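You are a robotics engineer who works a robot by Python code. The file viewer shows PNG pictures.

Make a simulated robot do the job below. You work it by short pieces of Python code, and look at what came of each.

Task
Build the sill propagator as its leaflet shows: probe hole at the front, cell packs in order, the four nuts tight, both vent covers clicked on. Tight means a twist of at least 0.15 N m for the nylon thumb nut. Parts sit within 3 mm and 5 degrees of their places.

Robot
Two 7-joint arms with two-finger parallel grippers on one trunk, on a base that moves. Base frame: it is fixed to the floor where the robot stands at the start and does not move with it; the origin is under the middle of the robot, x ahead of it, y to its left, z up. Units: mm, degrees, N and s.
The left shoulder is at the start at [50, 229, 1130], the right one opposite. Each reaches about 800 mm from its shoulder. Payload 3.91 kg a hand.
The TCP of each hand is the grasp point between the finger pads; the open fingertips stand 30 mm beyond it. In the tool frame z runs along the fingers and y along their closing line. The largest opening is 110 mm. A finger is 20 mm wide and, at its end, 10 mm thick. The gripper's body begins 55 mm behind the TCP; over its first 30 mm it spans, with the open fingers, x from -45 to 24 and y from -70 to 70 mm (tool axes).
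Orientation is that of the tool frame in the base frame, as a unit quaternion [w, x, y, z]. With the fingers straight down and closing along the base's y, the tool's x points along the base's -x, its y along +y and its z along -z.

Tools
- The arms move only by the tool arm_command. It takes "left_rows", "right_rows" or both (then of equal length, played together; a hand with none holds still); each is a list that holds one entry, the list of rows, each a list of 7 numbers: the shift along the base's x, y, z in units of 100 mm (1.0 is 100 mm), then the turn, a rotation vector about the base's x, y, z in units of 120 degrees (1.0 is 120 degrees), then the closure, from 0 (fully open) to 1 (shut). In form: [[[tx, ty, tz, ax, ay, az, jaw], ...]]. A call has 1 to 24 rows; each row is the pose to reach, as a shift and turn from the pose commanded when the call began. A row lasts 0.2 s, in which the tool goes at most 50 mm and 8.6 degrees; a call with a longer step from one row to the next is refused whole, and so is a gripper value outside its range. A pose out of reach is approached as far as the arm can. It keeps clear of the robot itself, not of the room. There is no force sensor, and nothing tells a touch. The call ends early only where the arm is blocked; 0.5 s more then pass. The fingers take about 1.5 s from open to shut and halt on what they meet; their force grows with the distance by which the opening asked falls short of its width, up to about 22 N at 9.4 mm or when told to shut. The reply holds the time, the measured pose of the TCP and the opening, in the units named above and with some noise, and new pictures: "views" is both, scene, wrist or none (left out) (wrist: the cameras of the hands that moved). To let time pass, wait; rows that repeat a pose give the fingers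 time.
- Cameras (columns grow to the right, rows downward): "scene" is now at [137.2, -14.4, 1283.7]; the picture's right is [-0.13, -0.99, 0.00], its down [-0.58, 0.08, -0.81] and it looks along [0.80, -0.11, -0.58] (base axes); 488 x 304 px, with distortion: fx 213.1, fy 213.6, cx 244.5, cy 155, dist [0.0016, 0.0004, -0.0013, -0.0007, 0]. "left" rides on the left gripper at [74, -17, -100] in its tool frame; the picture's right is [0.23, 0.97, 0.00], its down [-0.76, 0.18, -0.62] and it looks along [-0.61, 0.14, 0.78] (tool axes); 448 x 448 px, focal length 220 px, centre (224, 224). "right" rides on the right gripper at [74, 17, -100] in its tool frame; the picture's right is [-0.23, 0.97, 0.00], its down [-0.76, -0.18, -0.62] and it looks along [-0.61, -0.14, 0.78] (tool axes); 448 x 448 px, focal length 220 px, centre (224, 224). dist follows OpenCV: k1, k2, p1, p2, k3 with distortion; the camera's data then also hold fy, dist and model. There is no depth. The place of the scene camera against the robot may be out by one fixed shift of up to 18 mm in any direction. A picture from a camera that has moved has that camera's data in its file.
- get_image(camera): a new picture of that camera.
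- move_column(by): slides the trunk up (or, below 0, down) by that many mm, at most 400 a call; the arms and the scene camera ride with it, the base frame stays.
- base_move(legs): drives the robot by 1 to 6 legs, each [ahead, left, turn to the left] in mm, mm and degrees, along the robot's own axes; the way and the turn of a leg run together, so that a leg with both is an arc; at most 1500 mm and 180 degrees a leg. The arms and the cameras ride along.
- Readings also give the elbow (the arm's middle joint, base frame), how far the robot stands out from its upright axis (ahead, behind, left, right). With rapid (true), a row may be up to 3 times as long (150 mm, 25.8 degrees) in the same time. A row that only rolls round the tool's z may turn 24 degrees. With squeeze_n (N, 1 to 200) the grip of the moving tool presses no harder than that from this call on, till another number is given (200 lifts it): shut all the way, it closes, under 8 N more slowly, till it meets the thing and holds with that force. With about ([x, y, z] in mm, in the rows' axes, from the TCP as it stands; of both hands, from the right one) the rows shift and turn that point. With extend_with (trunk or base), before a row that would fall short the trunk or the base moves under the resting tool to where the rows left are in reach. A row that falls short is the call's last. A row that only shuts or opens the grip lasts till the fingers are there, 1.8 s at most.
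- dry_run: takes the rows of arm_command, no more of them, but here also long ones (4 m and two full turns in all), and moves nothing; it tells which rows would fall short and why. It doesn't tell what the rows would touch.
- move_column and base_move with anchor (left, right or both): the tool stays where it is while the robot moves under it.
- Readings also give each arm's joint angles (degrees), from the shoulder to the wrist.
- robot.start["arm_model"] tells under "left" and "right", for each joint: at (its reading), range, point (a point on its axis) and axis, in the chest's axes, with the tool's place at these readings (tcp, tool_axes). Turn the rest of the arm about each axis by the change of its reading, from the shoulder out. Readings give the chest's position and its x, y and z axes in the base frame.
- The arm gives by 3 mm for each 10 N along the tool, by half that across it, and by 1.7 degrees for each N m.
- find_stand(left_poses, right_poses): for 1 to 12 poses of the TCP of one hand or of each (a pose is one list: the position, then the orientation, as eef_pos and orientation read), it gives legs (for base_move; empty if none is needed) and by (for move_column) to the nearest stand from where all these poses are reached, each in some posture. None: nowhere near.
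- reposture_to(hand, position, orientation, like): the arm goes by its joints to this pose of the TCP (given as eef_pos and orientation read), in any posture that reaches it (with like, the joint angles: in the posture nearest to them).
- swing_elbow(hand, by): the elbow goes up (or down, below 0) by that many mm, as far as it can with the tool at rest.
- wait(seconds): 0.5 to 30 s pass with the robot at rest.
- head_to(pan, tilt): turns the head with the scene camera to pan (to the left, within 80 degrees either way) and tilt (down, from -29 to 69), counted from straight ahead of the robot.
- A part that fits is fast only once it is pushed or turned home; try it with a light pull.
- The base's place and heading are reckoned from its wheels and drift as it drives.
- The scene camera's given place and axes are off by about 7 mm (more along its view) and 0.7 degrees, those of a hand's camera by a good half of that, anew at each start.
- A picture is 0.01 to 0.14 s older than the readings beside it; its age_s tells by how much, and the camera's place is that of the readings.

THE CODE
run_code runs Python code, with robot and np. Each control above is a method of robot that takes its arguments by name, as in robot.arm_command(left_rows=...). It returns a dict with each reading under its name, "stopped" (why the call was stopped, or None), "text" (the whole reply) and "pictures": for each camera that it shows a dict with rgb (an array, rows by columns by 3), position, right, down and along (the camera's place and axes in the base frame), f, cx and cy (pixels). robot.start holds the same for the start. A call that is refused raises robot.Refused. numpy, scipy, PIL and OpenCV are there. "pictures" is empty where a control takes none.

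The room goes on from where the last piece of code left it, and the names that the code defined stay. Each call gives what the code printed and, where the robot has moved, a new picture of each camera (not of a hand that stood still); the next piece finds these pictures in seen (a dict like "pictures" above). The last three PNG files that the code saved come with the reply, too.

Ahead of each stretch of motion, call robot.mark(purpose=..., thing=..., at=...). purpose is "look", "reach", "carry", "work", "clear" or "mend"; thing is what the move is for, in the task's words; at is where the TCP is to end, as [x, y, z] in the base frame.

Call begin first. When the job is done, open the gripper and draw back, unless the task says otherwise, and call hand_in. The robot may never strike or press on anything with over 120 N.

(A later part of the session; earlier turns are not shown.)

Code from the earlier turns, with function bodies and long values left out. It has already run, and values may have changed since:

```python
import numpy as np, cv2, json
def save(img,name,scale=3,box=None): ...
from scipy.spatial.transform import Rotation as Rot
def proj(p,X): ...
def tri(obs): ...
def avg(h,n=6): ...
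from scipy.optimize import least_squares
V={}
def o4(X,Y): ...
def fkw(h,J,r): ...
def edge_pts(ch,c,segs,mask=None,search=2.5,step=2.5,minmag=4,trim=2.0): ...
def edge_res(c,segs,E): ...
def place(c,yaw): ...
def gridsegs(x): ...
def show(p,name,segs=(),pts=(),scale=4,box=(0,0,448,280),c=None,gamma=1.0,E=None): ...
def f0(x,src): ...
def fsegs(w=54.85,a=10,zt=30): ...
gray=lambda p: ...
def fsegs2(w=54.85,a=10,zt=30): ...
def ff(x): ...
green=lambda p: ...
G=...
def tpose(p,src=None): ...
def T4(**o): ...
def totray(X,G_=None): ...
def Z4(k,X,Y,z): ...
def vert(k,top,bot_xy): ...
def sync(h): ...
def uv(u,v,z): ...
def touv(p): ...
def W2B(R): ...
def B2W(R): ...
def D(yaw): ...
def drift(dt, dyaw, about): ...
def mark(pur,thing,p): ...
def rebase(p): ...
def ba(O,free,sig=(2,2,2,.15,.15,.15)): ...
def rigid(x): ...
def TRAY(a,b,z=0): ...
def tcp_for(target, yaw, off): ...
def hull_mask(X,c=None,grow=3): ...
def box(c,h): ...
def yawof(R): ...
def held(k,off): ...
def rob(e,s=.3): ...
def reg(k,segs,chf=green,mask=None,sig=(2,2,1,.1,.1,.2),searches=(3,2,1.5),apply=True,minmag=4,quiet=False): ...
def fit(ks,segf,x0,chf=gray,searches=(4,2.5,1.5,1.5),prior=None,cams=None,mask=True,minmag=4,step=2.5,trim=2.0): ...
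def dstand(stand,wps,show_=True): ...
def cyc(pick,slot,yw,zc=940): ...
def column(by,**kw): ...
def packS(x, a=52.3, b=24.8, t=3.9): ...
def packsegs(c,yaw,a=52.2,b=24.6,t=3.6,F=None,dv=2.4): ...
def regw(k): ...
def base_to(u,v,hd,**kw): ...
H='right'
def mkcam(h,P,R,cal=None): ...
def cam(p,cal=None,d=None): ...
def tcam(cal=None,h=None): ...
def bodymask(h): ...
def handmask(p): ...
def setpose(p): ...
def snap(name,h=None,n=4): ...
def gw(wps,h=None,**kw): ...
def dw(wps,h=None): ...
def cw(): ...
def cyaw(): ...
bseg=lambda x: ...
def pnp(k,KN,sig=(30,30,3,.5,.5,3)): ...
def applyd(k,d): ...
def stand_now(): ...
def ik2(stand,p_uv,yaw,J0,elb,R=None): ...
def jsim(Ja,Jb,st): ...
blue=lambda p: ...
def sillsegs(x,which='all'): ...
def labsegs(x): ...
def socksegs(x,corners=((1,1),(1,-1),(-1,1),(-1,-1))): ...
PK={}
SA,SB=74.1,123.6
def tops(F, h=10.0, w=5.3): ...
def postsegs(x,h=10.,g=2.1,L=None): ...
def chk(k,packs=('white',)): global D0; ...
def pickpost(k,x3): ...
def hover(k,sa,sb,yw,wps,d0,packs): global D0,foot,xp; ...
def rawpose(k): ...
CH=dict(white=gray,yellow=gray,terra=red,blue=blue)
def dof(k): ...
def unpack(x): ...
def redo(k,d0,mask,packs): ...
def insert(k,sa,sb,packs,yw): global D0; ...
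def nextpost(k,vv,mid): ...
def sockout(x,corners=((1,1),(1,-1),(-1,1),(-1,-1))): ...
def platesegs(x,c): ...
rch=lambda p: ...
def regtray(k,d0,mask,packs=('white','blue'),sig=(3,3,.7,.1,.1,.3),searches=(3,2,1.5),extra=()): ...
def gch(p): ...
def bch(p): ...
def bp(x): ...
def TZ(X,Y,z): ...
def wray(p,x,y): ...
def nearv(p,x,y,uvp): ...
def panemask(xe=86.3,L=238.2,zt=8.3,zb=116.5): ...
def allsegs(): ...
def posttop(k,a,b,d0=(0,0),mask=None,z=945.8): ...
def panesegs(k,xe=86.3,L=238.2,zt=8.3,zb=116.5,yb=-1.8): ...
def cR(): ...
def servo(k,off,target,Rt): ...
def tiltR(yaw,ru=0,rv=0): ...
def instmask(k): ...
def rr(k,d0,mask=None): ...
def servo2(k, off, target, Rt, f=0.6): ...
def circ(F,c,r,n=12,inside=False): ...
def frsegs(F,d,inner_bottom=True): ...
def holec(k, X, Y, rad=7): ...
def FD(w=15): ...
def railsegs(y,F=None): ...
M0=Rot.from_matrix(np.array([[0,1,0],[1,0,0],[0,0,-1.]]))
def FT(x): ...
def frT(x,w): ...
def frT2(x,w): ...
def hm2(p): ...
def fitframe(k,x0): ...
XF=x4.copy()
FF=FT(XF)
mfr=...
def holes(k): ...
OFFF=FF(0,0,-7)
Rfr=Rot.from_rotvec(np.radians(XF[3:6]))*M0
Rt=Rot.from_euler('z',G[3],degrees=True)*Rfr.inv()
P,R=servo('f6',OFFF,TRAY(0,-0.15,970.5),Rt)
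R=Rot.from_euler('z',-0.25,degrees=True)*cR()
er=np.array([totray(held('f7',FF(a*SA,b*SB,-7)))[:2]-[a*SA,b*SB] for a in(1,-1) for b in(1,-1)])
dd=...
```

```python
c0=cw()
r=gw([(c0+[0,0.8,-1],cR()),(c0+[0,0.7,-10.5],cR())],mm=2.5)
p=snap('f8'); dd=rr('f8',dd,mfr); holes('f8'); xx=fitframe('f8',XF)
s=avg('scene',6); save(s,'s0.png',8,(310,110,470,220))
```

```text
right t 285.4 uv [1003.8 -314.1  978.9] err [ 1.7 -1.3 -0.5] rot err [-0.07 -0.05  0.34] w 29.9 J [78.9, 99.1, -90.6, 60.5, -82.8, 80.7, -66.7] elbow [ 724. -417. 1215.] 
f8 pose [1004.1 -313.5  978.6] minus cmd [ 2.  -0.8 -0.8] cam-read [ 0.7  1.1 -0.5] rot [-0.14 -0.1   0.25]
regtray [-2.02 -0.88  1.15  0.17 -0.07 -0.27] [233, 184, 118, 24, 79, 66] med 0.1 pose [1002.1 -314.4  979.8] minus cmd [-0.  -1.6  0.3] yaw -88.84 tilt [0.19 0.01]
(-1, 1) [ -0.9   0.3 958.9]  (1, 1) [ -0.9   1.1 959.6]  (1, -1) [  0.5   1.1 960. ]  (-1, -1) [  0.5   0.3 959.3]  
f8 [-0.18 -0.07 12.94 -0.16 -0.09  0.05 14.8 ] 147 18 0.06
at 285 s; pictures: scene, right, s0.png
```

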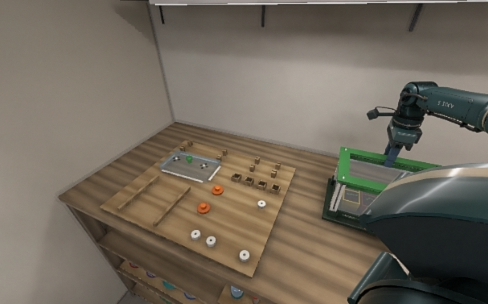

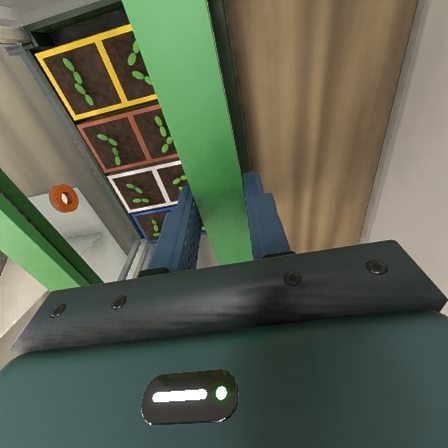

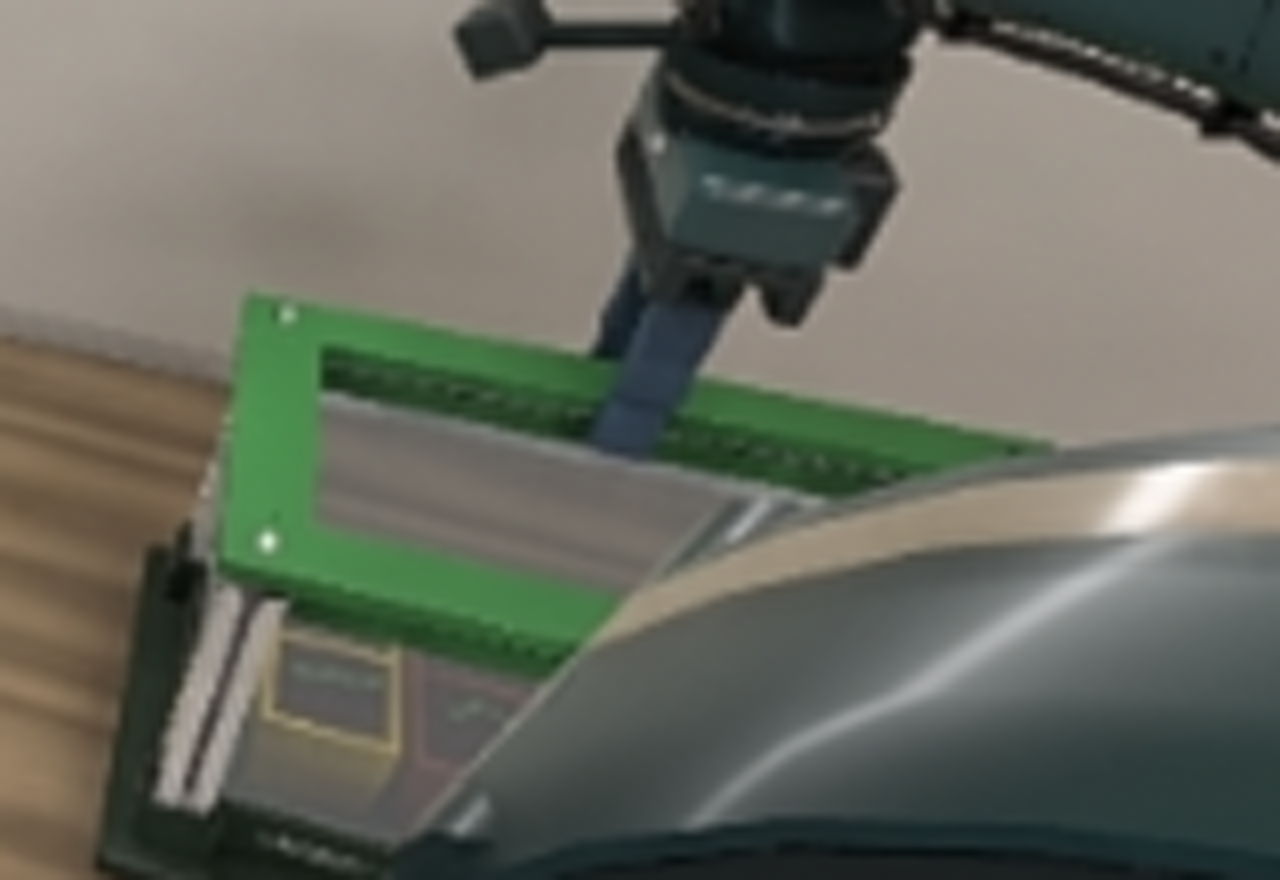

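```python
c0=cw()
r=gw([(c0+[0,-0.3,-13],cR())],mm=3)
p=snap('f9'); dd=rr('f9',dd,mfr); holes('f9'); xx=fitframe('f9',XF)
s=avg('scene',6); save(s,'s0.png',8,(310,110,470,220))
```

```text
right t 286.7 uv [1003.3 -312.8  969.3] err [1.2 0.2 2.9] rot err [0.19 0.18 0.34] w 29.9 J [78.1, 98.5, -92.2, 59.5, -81.1, 78.9, -67.3] elbow [ 728. -415. 1214.] 
f9 pose [1003.3 -312.9  969.2] minus cmd [1.2 0.2 2.7] cam-read [-0.  -0.2 -0.3] rot [0.16 0.09 0.23]
regtray [-1.26 -1.79  1.03  0.09 -0.17 -0.27] [247, 198, 123, 23, 123, 65] med 0.11 pose [1002.1 -314.7  970.2] minus cmd [-0.1 -1.6  3.8] yaw -88.86 tilt [0.1  0.23]
(-1, 1) [ -0.9   0.1 950.1]  (1, 1) [ -0.9   0.9 950.5]  (1, -1) [  0.3   0.9 949.9]  (-1, -1) [  0.3   0.1 949.5]  
f9 [-0.18 -0.08 12.93 -0.17 -0.09  0.05 14.78] 155 18 0.09
at 287 s; pictures: scene, right, s0.png
```

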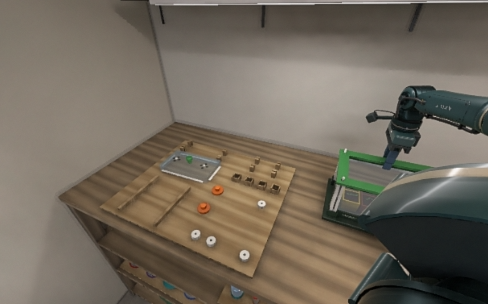

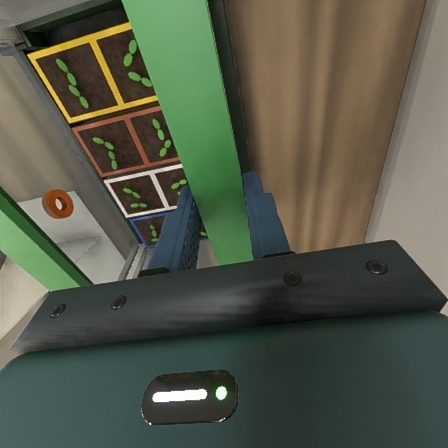

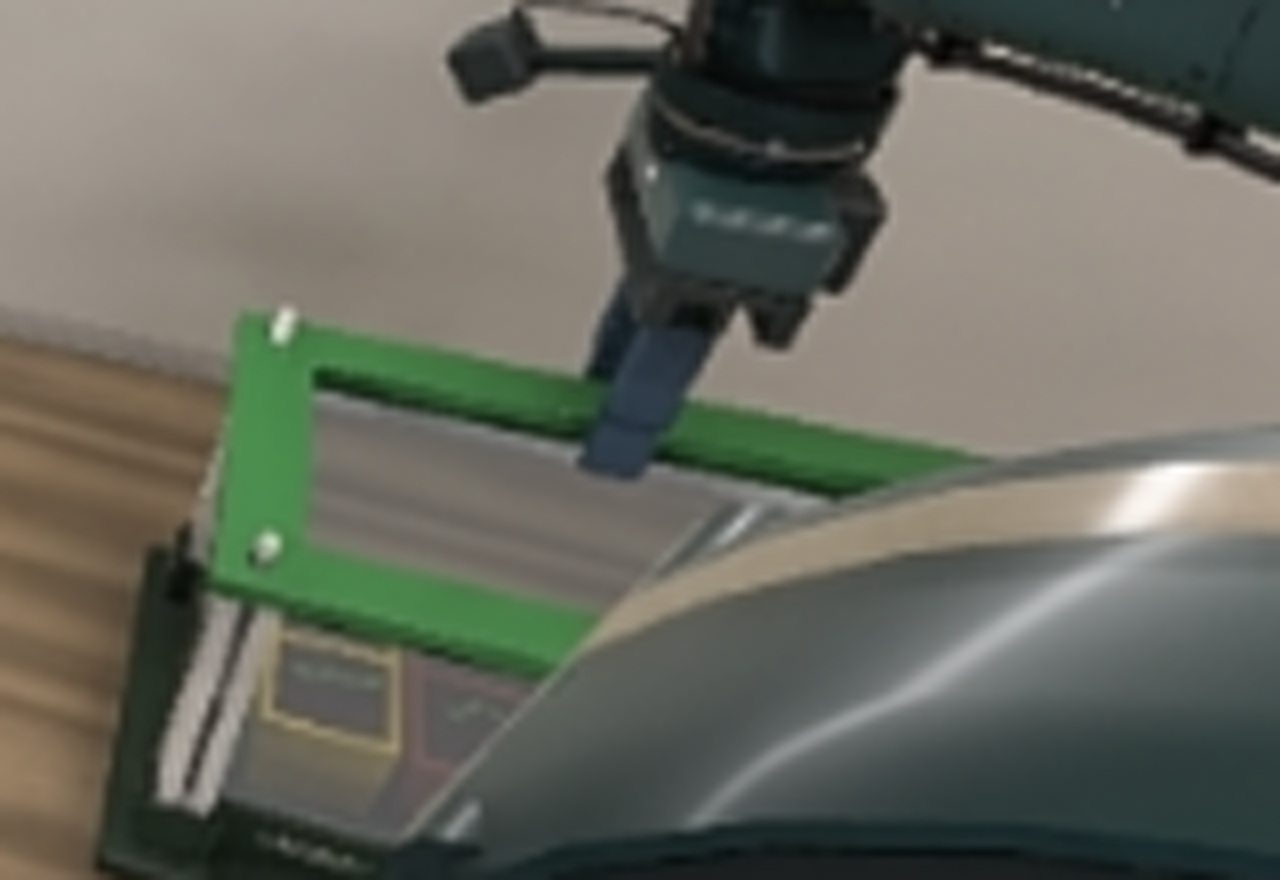

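```python
mark('clear','frame',cw()+[0,0,70])
r=gw([(cw()+[0,0,3],cR(),0.55)],ease=False)
c0=cw()
r=gw([(c0+[0,0,45],cR()),((975,-255,1060),-89.3)],mm=30)
p=snap('g1'); show(p,'r1.png')
mark('reach','nut',(796,23,842))
wps=[((900,-100,1030),-90),((815,0,950),-90),((796,23,900),-90)]
r=gw(wps)
p=snap('g2'); show(p,'r0.png')
```

```text
right t 287.4 uv [1003.2 -312.7  969.3] err [ 1.1  0.3 -0.1] rot err [0.19 0.18 0.34] w 49.5 J [78.0, 98.6, -92.1, 59.8, -81.2, 78.9, -67.2] elbow [ 726. -417. 1216.] 
right t 289.1 uv [ 977.1 -255.4 1059.1] err [ 2.1 -0.4 -0.9] rot err [ 0.24 -0.09  0.34] w 49.5 J [80.8, 99.0, -75.0, 71.6, -90.4, 95.9, -54.2] elbow [ 728. -417. 1221.] 
g1 pose [ 977.2 -255.9 1059.7] minus cmd [ 2.2 -0.9 -0.3] cam-read [ 0.1 -1.   1.2] rot [ 0.17 -0.13  0.14]
right t 292.0 uv [796.9  23.8 899.7] err [ 0.9  0.8 -0.3] rot err [ 0.08 -0.09 -0.18] w 49.5 J [74.1, 68.2, -90.6, 91.9, -96.7, 74.8, -1.2] elbow [ 767. -265. 1168.] 
g2 pose [797.3  23.7 899.6] minus cmd [ 1.3  0.7 -0.4] cam-read [ 0.7 -0.1 -0.3] rot [ 0.07 -0.04 -0.2 ]
at 292 s; pictures: scene, right, r1.png, r0.png
```

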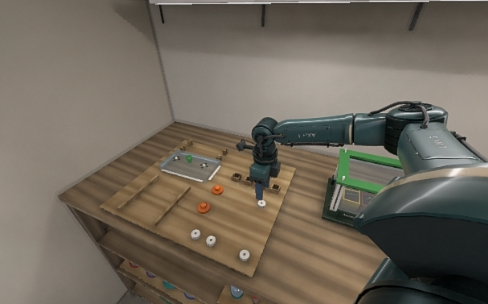

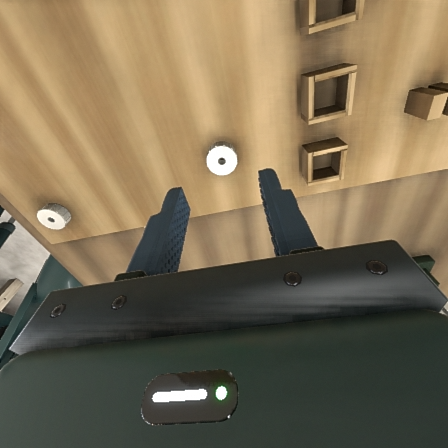

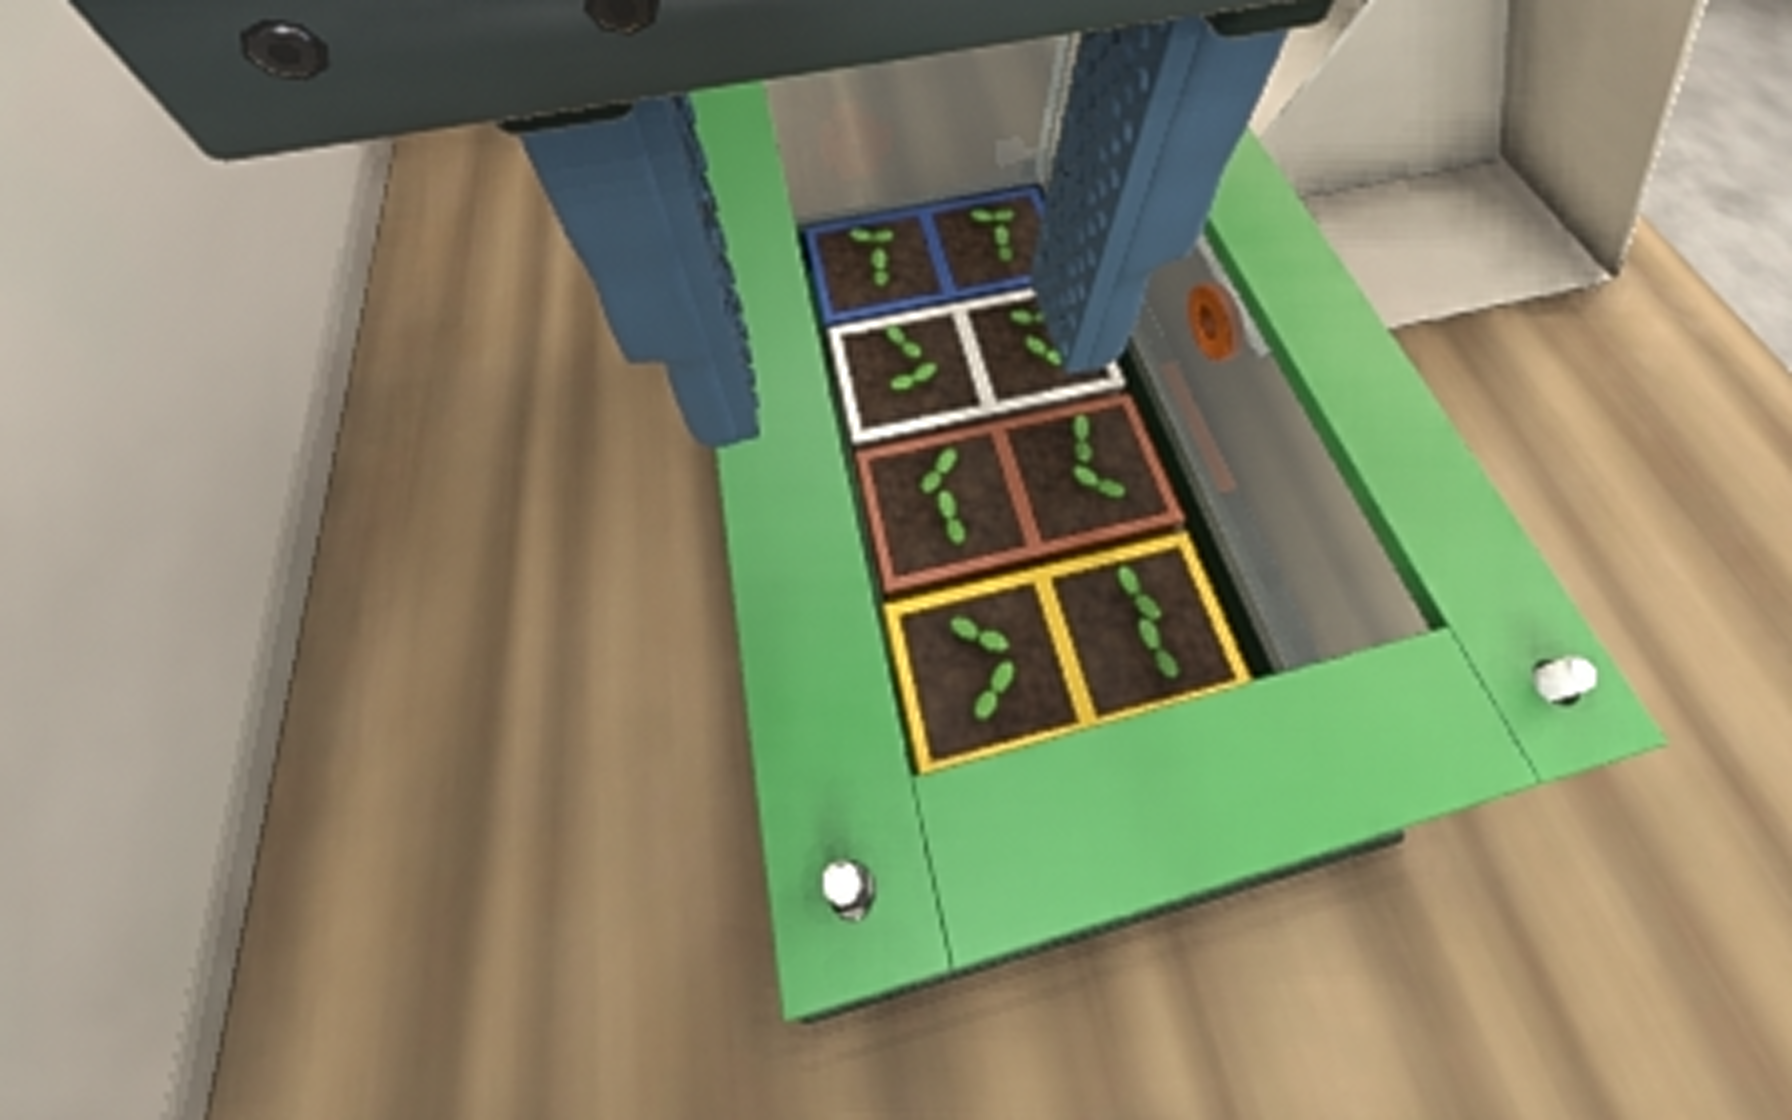

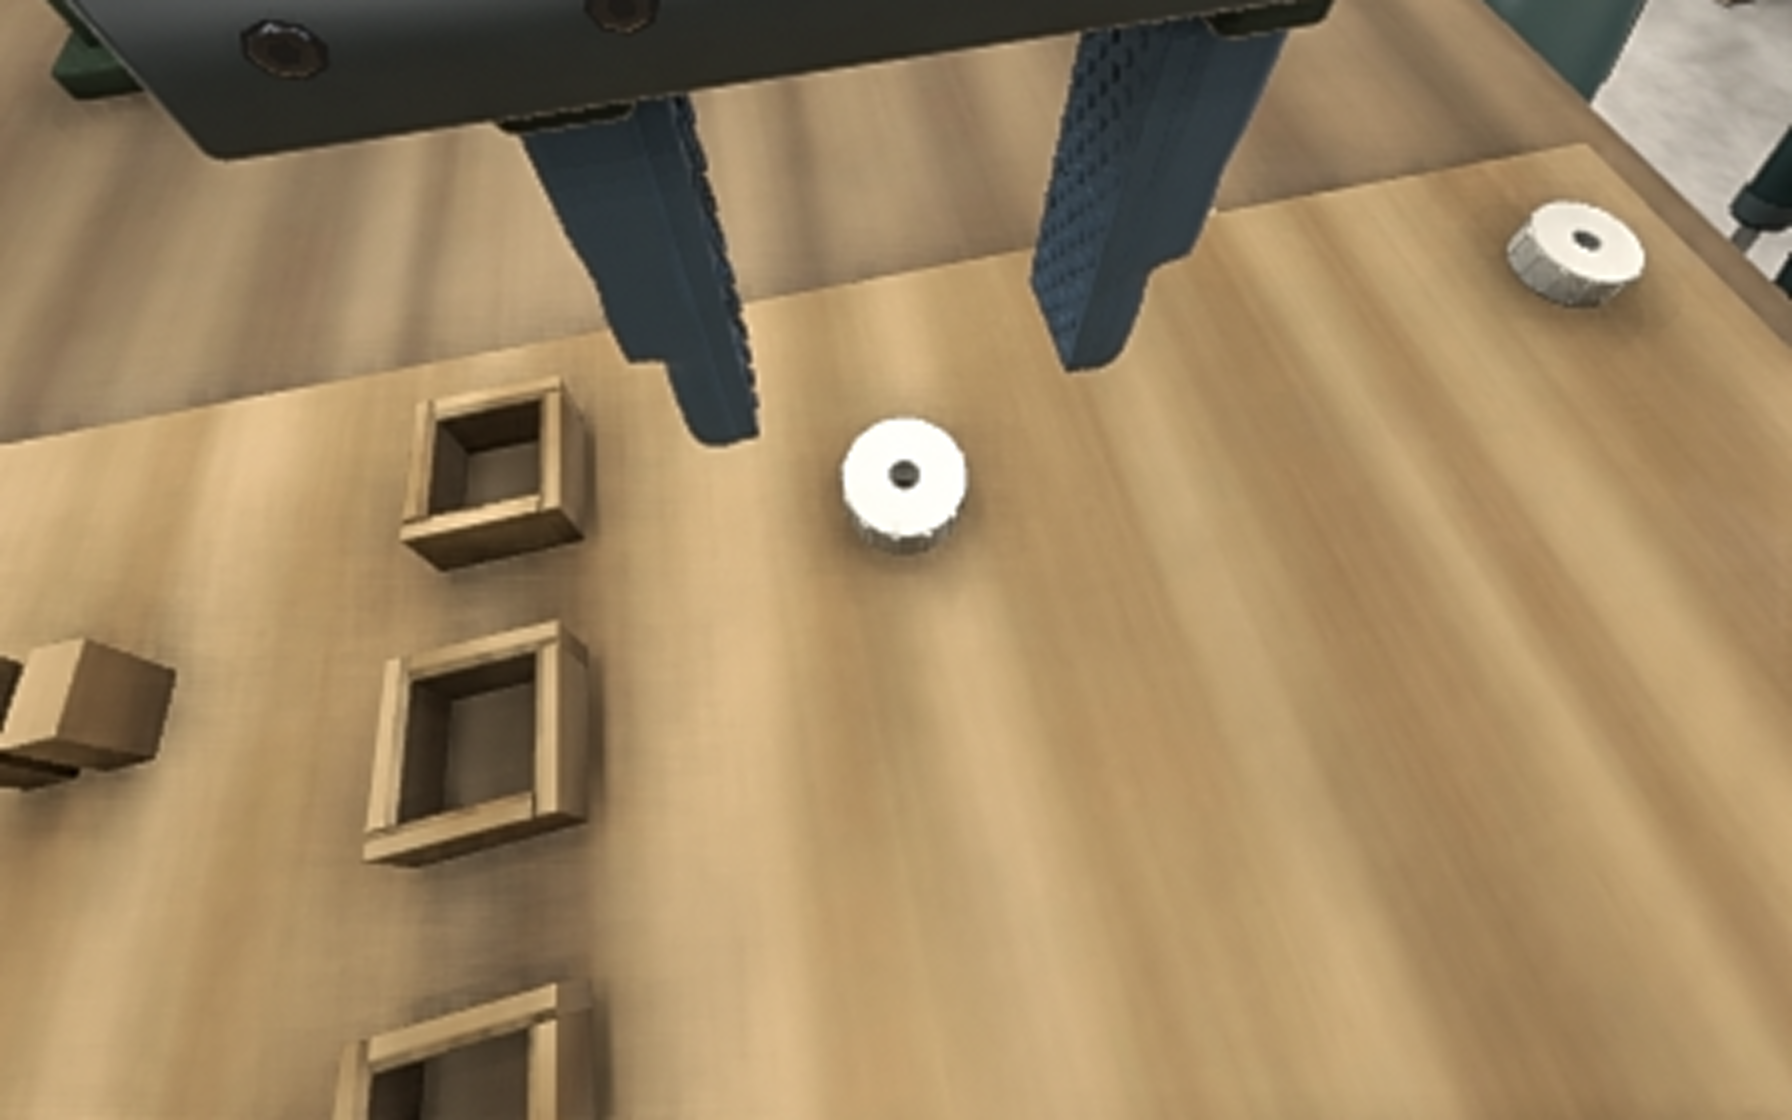

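```python
def ring(c,r,n=16,a0=0,a1=360,inside=True,R=None):
    A=np.radians(np.linspace(a0,a1,n+1)); h=np.radians(a1-a0)/n/2; r2=r*(1+h*h/3)
    R=R or Rot.identity(); c=np.array(c,float)
    P_=[c+R.apply([r2*np.cos(a),r2*np.sin(a),0]) for a in A]
    return [(P_[i],P_[i+1],c,1 if inside else -1) for i in range(n)]
def nutfit(k,c0,r0=13,z=820,hole=True):
    x,E=fit([k],lambda x:ring([x[0],x[1],z],x[2],12),[c0[0],c0[1],r0],chf=blue,searches=(3,2,1.5),trim=1,step=1.5,mask=bodymask(H)>0)
    if hole:
        x2,E=fit([k],lambda x:ring([x[0],x[1],z],x[2],6,inside=False),[x[0],x[1],3],chf=gray,searches=(2,1.5),trim=.5,step=1,mask=bodymask(H)>0)
        return x,x2
    return x
c0=Z4('g2',904,474,820); print(c0)
x,x2=nutfit('g2',c0)
for z in(818,820,822):
    c=Z4('g2',904,474,z); print(z,c,Z4('g2',908,555,808))
show(V['g2'],'r0.png',ring([x[0],x[1],820],x[2])+ring([x[0],x[1],808],x[2])+ring([x2[0],x2[1],820],x2[2]),scale=20,box=(195,130,250,185))
show(V['g2'],'r1.png',scale=20,box=(28,195,83,240))
```

```text
[797.   24.2 820. ]
fit [796.91  24.34  12.88] n 53 med 0.139
fit [796.89  24.31   3.07] n 19 med 0.098
818 [796.8  23.3 818. ] [799.1  36.9 808. ]
820 [797.   24.2 820. ] [799.1  36.9 808. ]
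822 [797.2  25.  822. ] [799.1  36.9 808. ]
at 292 s; pictures: r0.png, r1.png
```

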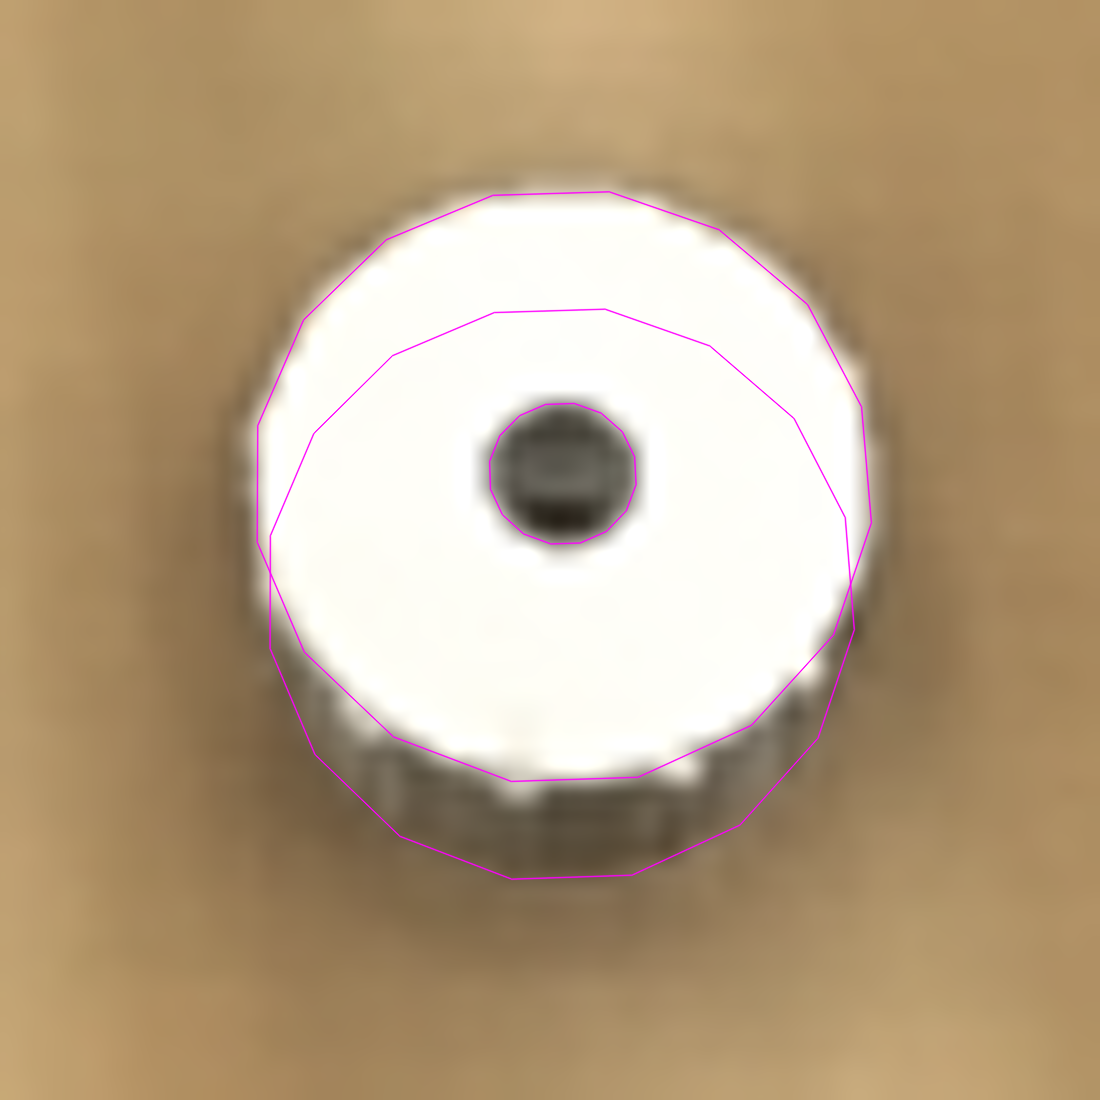

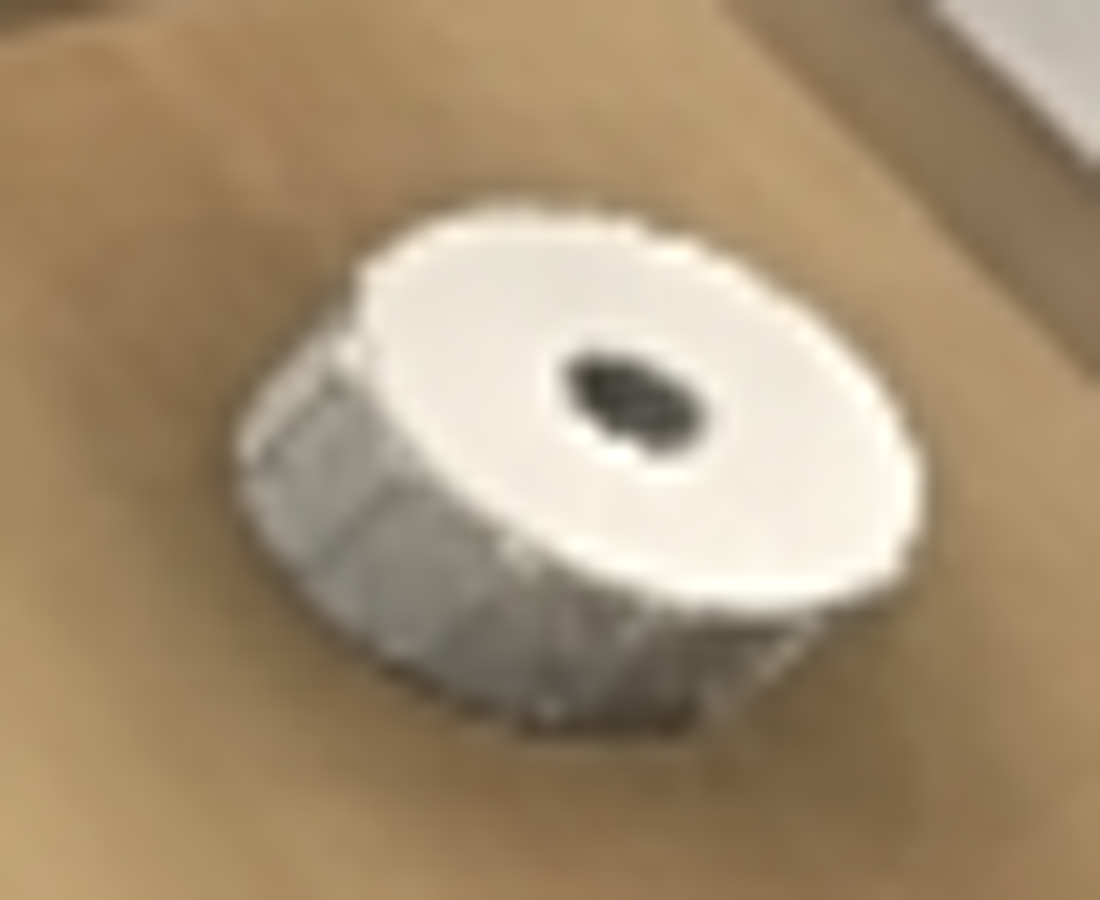

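```python
NUT=np.array([x2[0],x2[1],820]); tgt=np.array([NUT[0]-0.8,NUT[1]-0.5,840.5])
r=gw([(tgt+[0,0,20],-90,0.6),(tgt,-90,0.6)],mm=20)
p=snap('g3'); show(p,'r0.png',ring(NUT,12.9)+ring(NUT-[0,0,12],12.9),scale=10,box=(170,140,280,240))
x,x2=nutfit('g3',NUT)
print(tri([(cam(V['g2']),*proj(cam(V['g2']),NUT)[0]),(cam(V['g3']),*proj(cam(V['g3']),[x2[0],x2[1],820])[0])]))
print('in tool',p['Rw'].inv().apply(np.array([x2[0],x2[1],820])-p['P']))
```

```text
right t 293.3 uv [796.5  24.2 839.9] err [ 0.4  0.4 -0.6] rot err [ 0.08 -0.09 -0.02] w 44.3 J [67.7, 64.4, -92.2, 86.2, -98.7, 67.2, -2.2] elbow [ 766. -250. 1150.] 
g3 pose [797.   23.9 839.8] minus cmd [ 0.9  0.1 -0.7] cam-read [ 1.  -0.7 -0.1] rot [ 0.01 -0.03 -0.17]
fit [796.23  24.43  12.82] n 67 med 0.201
fit [796.27  24.39   3.2 ] n 28 med 0.161
(array([796.6,  24.5, 820.4]), [0.3, 0.3])
in tool [ 0.49373978 -0.71802537 19.83983503]
at 293 s; pictures: scene, right, r0.png
```

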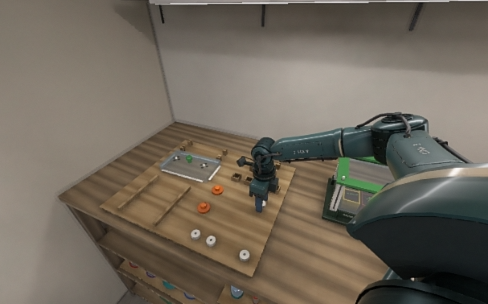

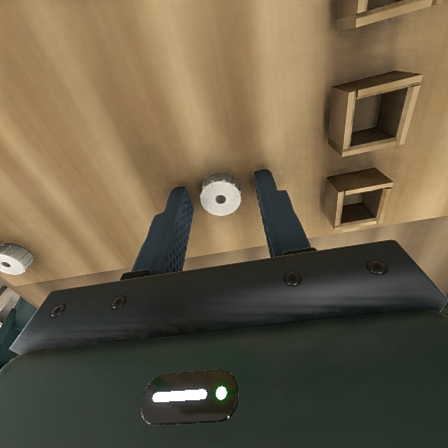

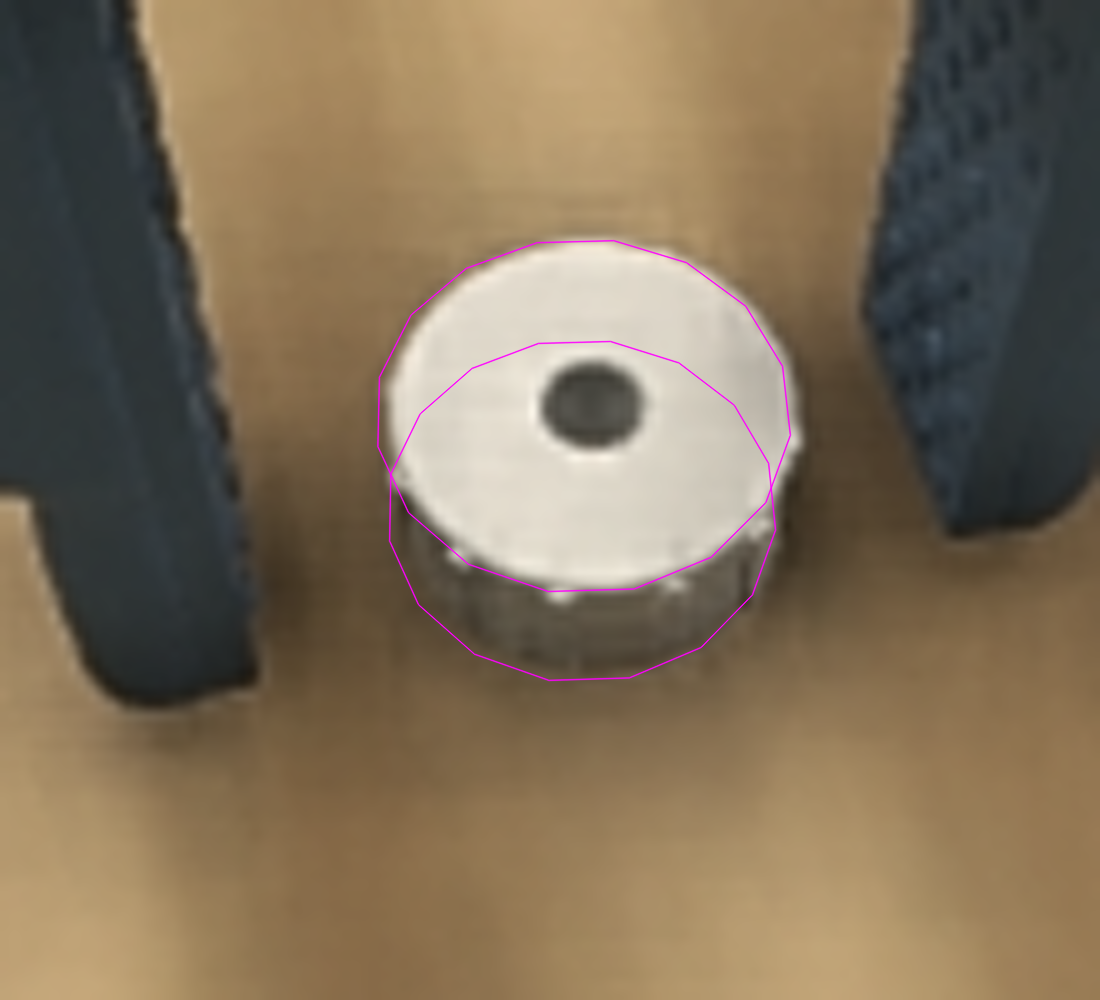

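```python
r=gw([(cw()+[0,0.3,0],cR(),1.0)],ease=False,hold=2,squeeze_n=12)
p=snap('g4')
ST_=lambda a,b,z: TRAY(a*SA,b*SB,z)
mark('carry','nut',ST_(1,1,990))
tg=ST_(1,1,1032)+[0,1.5,0]
wps=[((800,20,900),-85),((860,-50,1010),-45),((950,-150,1036),-5),(tg,18)]
if dw(wps):
    r=gw(wps,mm=35,deg=8)
    p=snap('g5'); show(p,'r0.png',allsegs()); show(V['g4'],'r1.png',scale=10,box=(170,140,280,240))
```

```text
right t 295.0 uv [796.5  24.  839.8] err [ 0.4 -0.1 -0.7] rot err [ 0.08 -0.09 -0.02] w 23.4 J [67.7, 64.5, -92.2, 86.2, -98.7, 67.2, -2.2] elbow [ 766. -250. 1150.] 
g4 pose [797.   23.7 839.7] minus cmd [ 0.9 -0.4 -0.8] cam-read [ 0.9 -0.7 -0.1] rot [-0.   -0.04 -0.15]
every row is in reach
right t 298.8 uv [1002.  -192.4 1031.7] err [ 1.3 -1.9 -0.3] rot err [-0.14  0.22  0.11] w 23.4 J [80.6, 86.6, -76.5, 60.3, -92.5, 93.5, -160.5] elbow [ 754. -357. 1207.] 
g5 pose [1002.5 -191.6 1031.8] minus cmd [ 1.7 -1.1 -0.2] cam-read [0.9 1.6 0.2] rot [-0.16  0.11  0.05]
at 299 s; pictures: scene, right, r0.png, r1.png
```

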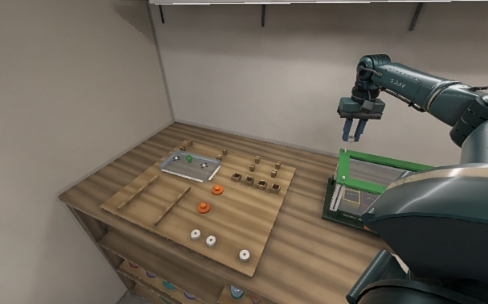

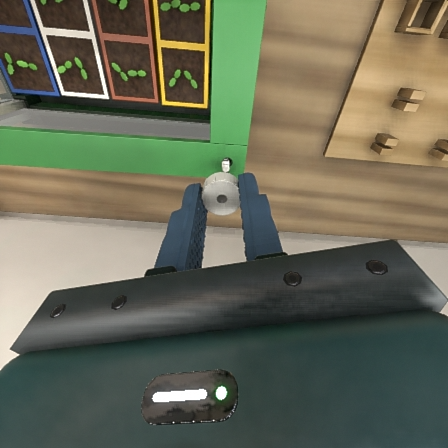

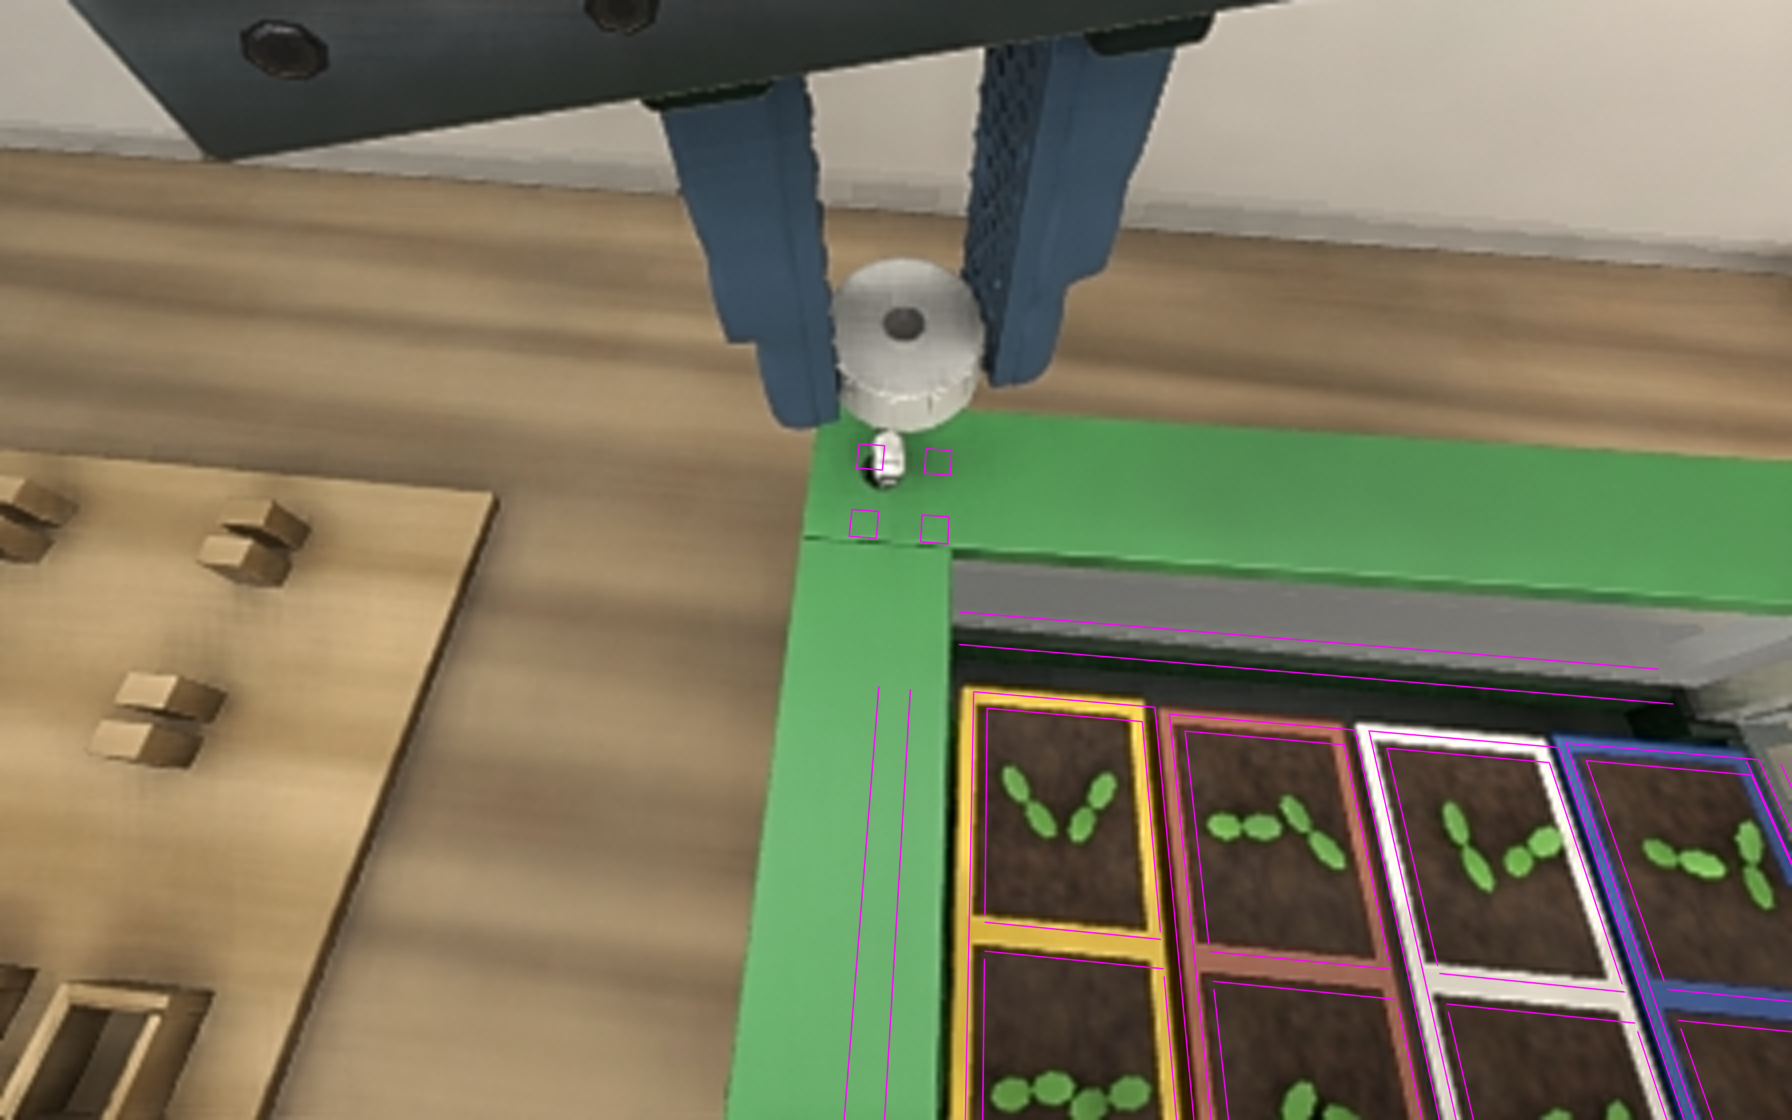

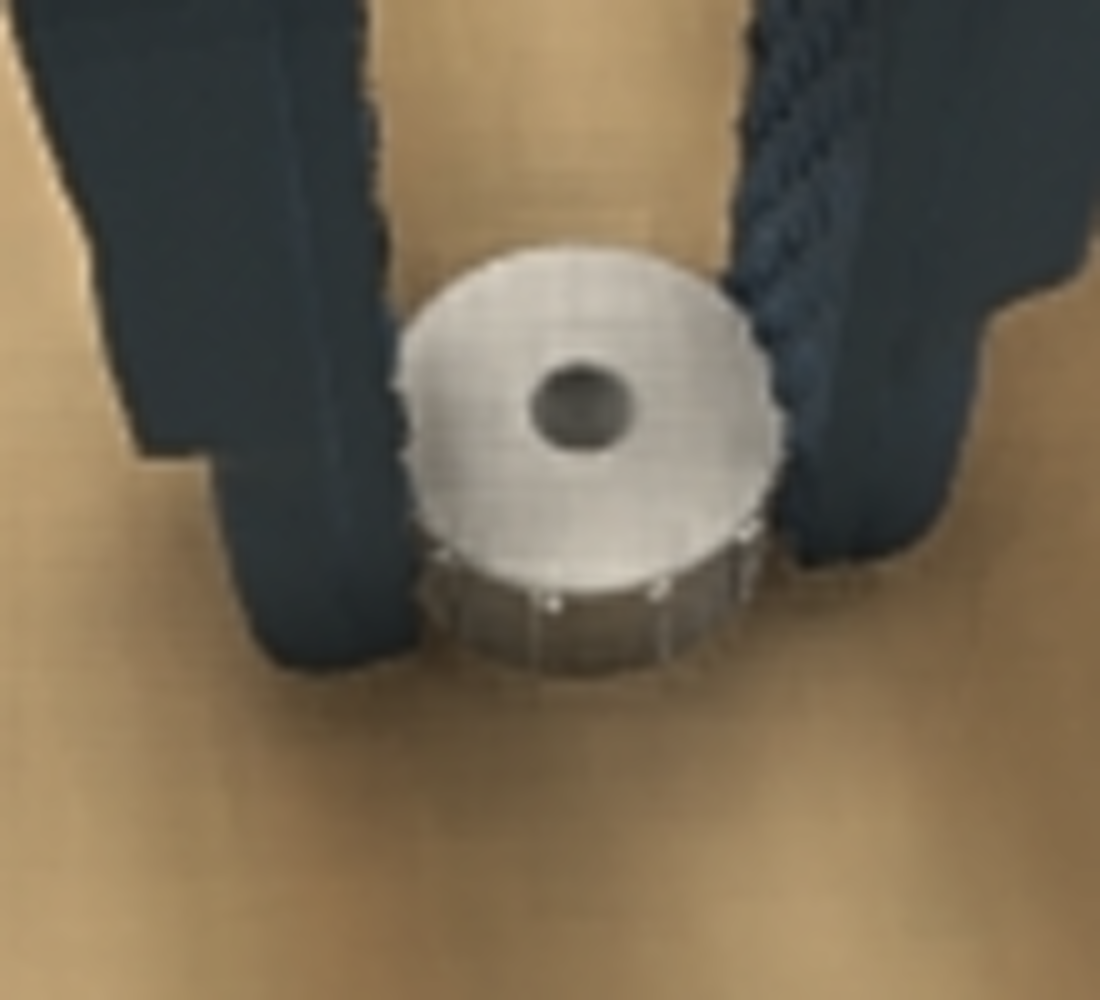

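```python
ZF=957.2
def polymask(X,c,grow=2):
    X=np.array(X,float); d=(X-c['position'])@c['along']
    # clip against the near plane by dense sampling
    T=np.linspace(0,1,15)[:,None]; P_=np.vstack([X[i]+T*(X[j]-X[i]) for i in range(len(X)) for j in range(i)])
    P_=P_[(P_-c['position'])@c['along']>20]
    if len(P_)<3: return np.zeros((448,448),bool)
    q_=np.clip(proj(c,P_),-3000,3000); m=np.zeros((448,448),np.uint8); cv2.fillConvexPoly(m,cv2.convexHull(np.round(q_).astype(np.int32)),1)
    return cv2.dilate(m,np.ones((2*grow+1,2*grow+1),np.uint8))>0
def framemask(k):
    c=cam(V[k]); m=np.zeros((448,448),bool)
    for a,b,ha,hb in[(SA,0,15,139),(-SA,0,15,139),(0,SB,89,15),(0,-SB,89,15)]:
        m|=polymask([TRAY(a+i*ha,b+j*hb,z) for i in(1,-1) for j in(1,-1) for z in(949,958)],c,4)
    return m
def nutmask(off=(0.3,0,26),h=(14,14,7)): return hull_mask(box(off,h),tcam(),2)
mnut=nutmask()
def clipsegs(sg,c,step=25):
    out=[]
    for s_ in sg:
        A,B=np.array(s_[0]),np.array(s_[1]); n=max(1,int(np.linalg.norm(B-A)/step)); 
        for i in range(n):
            a,b=A+(B-A)*i/n,A+(B-A)*(i+1)/n
            if min((a-c['position'])@c['along'],(b-c['position'])@c['along'])>30:
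                nrm=np.array(s_[2])-A; t=(B-A)/np.linalg.norm(B-A); nrm=nrm-t*(nrm@t); nrm=nrm/np.linalg.norm(nrm)*3
                out.append((a,b,(a+b)/2+nrm)+tuple(s_[3:]))
    return out
def frameTop(x,w=14.8):
    F=place([x[0],x[1],x[3]],x[2]); A,B,a,b=SA+w,SB+w,SA-w,SB-w; S_=[]
    for s_ in(1,-1):
        S_+=[(F(s_*A,-B,0),F(s_*A,B,0),F(0,0,0)),(F(-A,s_*B,0),F(A,s_*B,0),F(0,0,0)),(F(s_*a,-b,0),F(s_*a,b,0),F(s_*A,0,0)),(F(-a,s_*b,0),F(a,s_*b,0),F(0,s_*B,0))]
    return S_
def regp(k,d0,mask=None,frame=None,sig=(3,3,.7,.1,.1,.3),searches=(3,2,1.5),packs=True,quiet=False):
    p=V[k]; setpose(p); p['P']=p['P']+np.array(d0); c=cam(p); m=handmask(p)|(mask if mask is not None else False); mf=framemask(k)
    sets=[(packsegs(PK[n][:3],PK[n][3]),CH[n](p),m|mf) for n in PK if packs and min((np.array(s_[0])-c['position'])@c['along'] for s_ in packsegs(PK[n][:3],PK[n][3]))>30]
    if frame is not None: sets.append((silh(frame,c),gch(p),m))
    d=np.zeros(6)
    for sr in searches:
        Es=[edge_pts(ch,cam(p,d=d),sg,mm_,search=sr,minmag=4) for sg,ch,mm_ in sets]
        def f(d):
            c=cam(p,d=d); return np.r_[np.concatenate([rob(edge_res(c,s_[0],E),max(.3,sr/4))*.3 for s_,E in zip(sets,Es)]),(d+np.r_[0,0,d0[2]-0.5,-.12,0,.2])/np.array(sig)*.15]
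        s=least_squares(f,d); d=s.x
    p['P']=p['P']+d[:3]; p['Rw']=Rot.from_rotvec(np.radians(d[3:]))*p['Rw']
    if not quiet: print('regp',(d+np.r_[d0,0,0,0]).round(2),[len(E) for E in Es],'med',np.median(np.abs(s.fun[:-6]/.3)).round(2),'pose',p['P'].round(1),'minus cmd',(p['P']-p['cw']).round(1),'tilt',np.degrees(p['Rw'].apply([0,0,1])[:2]).round(2))
    return d[:3]+np.array(d0)
def silh(x,c,keep=None):
    # top edges of the frame whose side face is turned away from the camera (clean silhouettes)
    out=[]
    for s_ in frameTop(x):
        A,B,Q=s_; t=(B-A)/np.linalg.norm(B-A); n=Q-A; n-=t*(n@t); n/=np.linalg.norm(n)
        if (c['position']-A)@n>-1: out.append(s_)
    return clipsegs(out,c)
d1=regp('g1',[-1.5,-1.5,0.5]); d5=regp('g5',[0,-3,0.5],mnut); d5=regp('g5',d5,mnut)
FX=np.array([G[0],G[1],G[3]+0.3,ZF])
def fitF(ks,FX,masks):
    x=FX.copy()
    for sr in(4,2,1.5):
        idx={}
        Es={k:edge_pts(gch(V[k]),cam(V[k]),silh(x,cam(V[k])),handmask(V[k])|masks[k],search=sr) for k in ks}
        n={k:len(silh(x,cam(V[k]))) for k in ks}; x0=x.copy()
        def tr(sg,x):
            R=Rot.from_euler('z',x[2]-x0[2],degrees=True); c0=np.array([x0[0],x0[1],x0[3]]); c1=np.array([x[0],x[1],x[3]])
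            return [(c1+R.apply(s_[0]-c0),c1+R.apply(s_[1]-c0)) for s_ in sg]
        SG={k:silh(x0,cam(V[k])) for k in ks}
        s=least_squares(lambda x:np.concatenate([rob(edge_res(cam(V[k]),tr(SG[k],x),Es[k]),.4) for k in ks]),x); x=s.x
    print('frame',totray([x[0],x[1],x[3]]),round(x[2]-G[3],2),[len(e) for e in Es.values()],np.median(np.abs(s.fun)).round(2)); return x
Z0=np.zeros((448,448),bool)
FX=fitF(['g1','g5'],FX,{'g1':Z0,'g5':mnut})
print(T4(g1=(842,884),g5=(888,444)), totray(T4(g1=(842,884),g5=(888,444))[0]))
stud=lambda c:ring([c[0],c[1],969],2.3,8)+ring([c[0],c[1],966],3,8)+ring([c[0],c[1],ZF],3,8)
Ff=place([FX[0],FX[1],FX[3]],FX[2])
show(V['g5'],'r0.png',frameTop(FX)+stud(ST_(1,1,0))+ring(Ff(SA,SB,0),4.5),scale=24,box=(205,145,250,190))
show(V['g1'],'r1.png',frameTop(FX)+stud(ST_(1,1,0))+ring(Ff(SA,SB,0),4.5),scale=24,box=(215,38,260,83))
```

```text
regp [-1.61 -1.89  0.23  0.12  0.   -0.15] [115, 159, 102, 85] med 0.11 pose [ 975.6 -257.8 1060. ] minus cmd [ 0.6 -2.8 -0. ] tilt [0.12 0.29]
regp [-0.93 -3.54  0.38  0.14  0.02 -0.23] [170, 206, 206, 142] med 0.1 pose [1001.5 -195.2 1032.2] minus cmd [ 0.8 -4.6  0.2] tilt [-0.14 -0.02]
regp [-0.94 -3.54  0.39  0.15  0.02 -0.23] [171, 206, 206, 142] med 0.1 pose [1001.5 -195.2 1032.2] minus cmd [ 0.8 -4.6  0.2] tilt [-0.13 -0.02]
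frame [ -0.2   0.3 956.6] 0.39 [291, 183] 0.15
(array([1000.7, -192.4,  967.8]), [0.1, 0.1]) [ 74.1 123.3 967.8]
at 299 s; pictures: r0.png, r1.png
```

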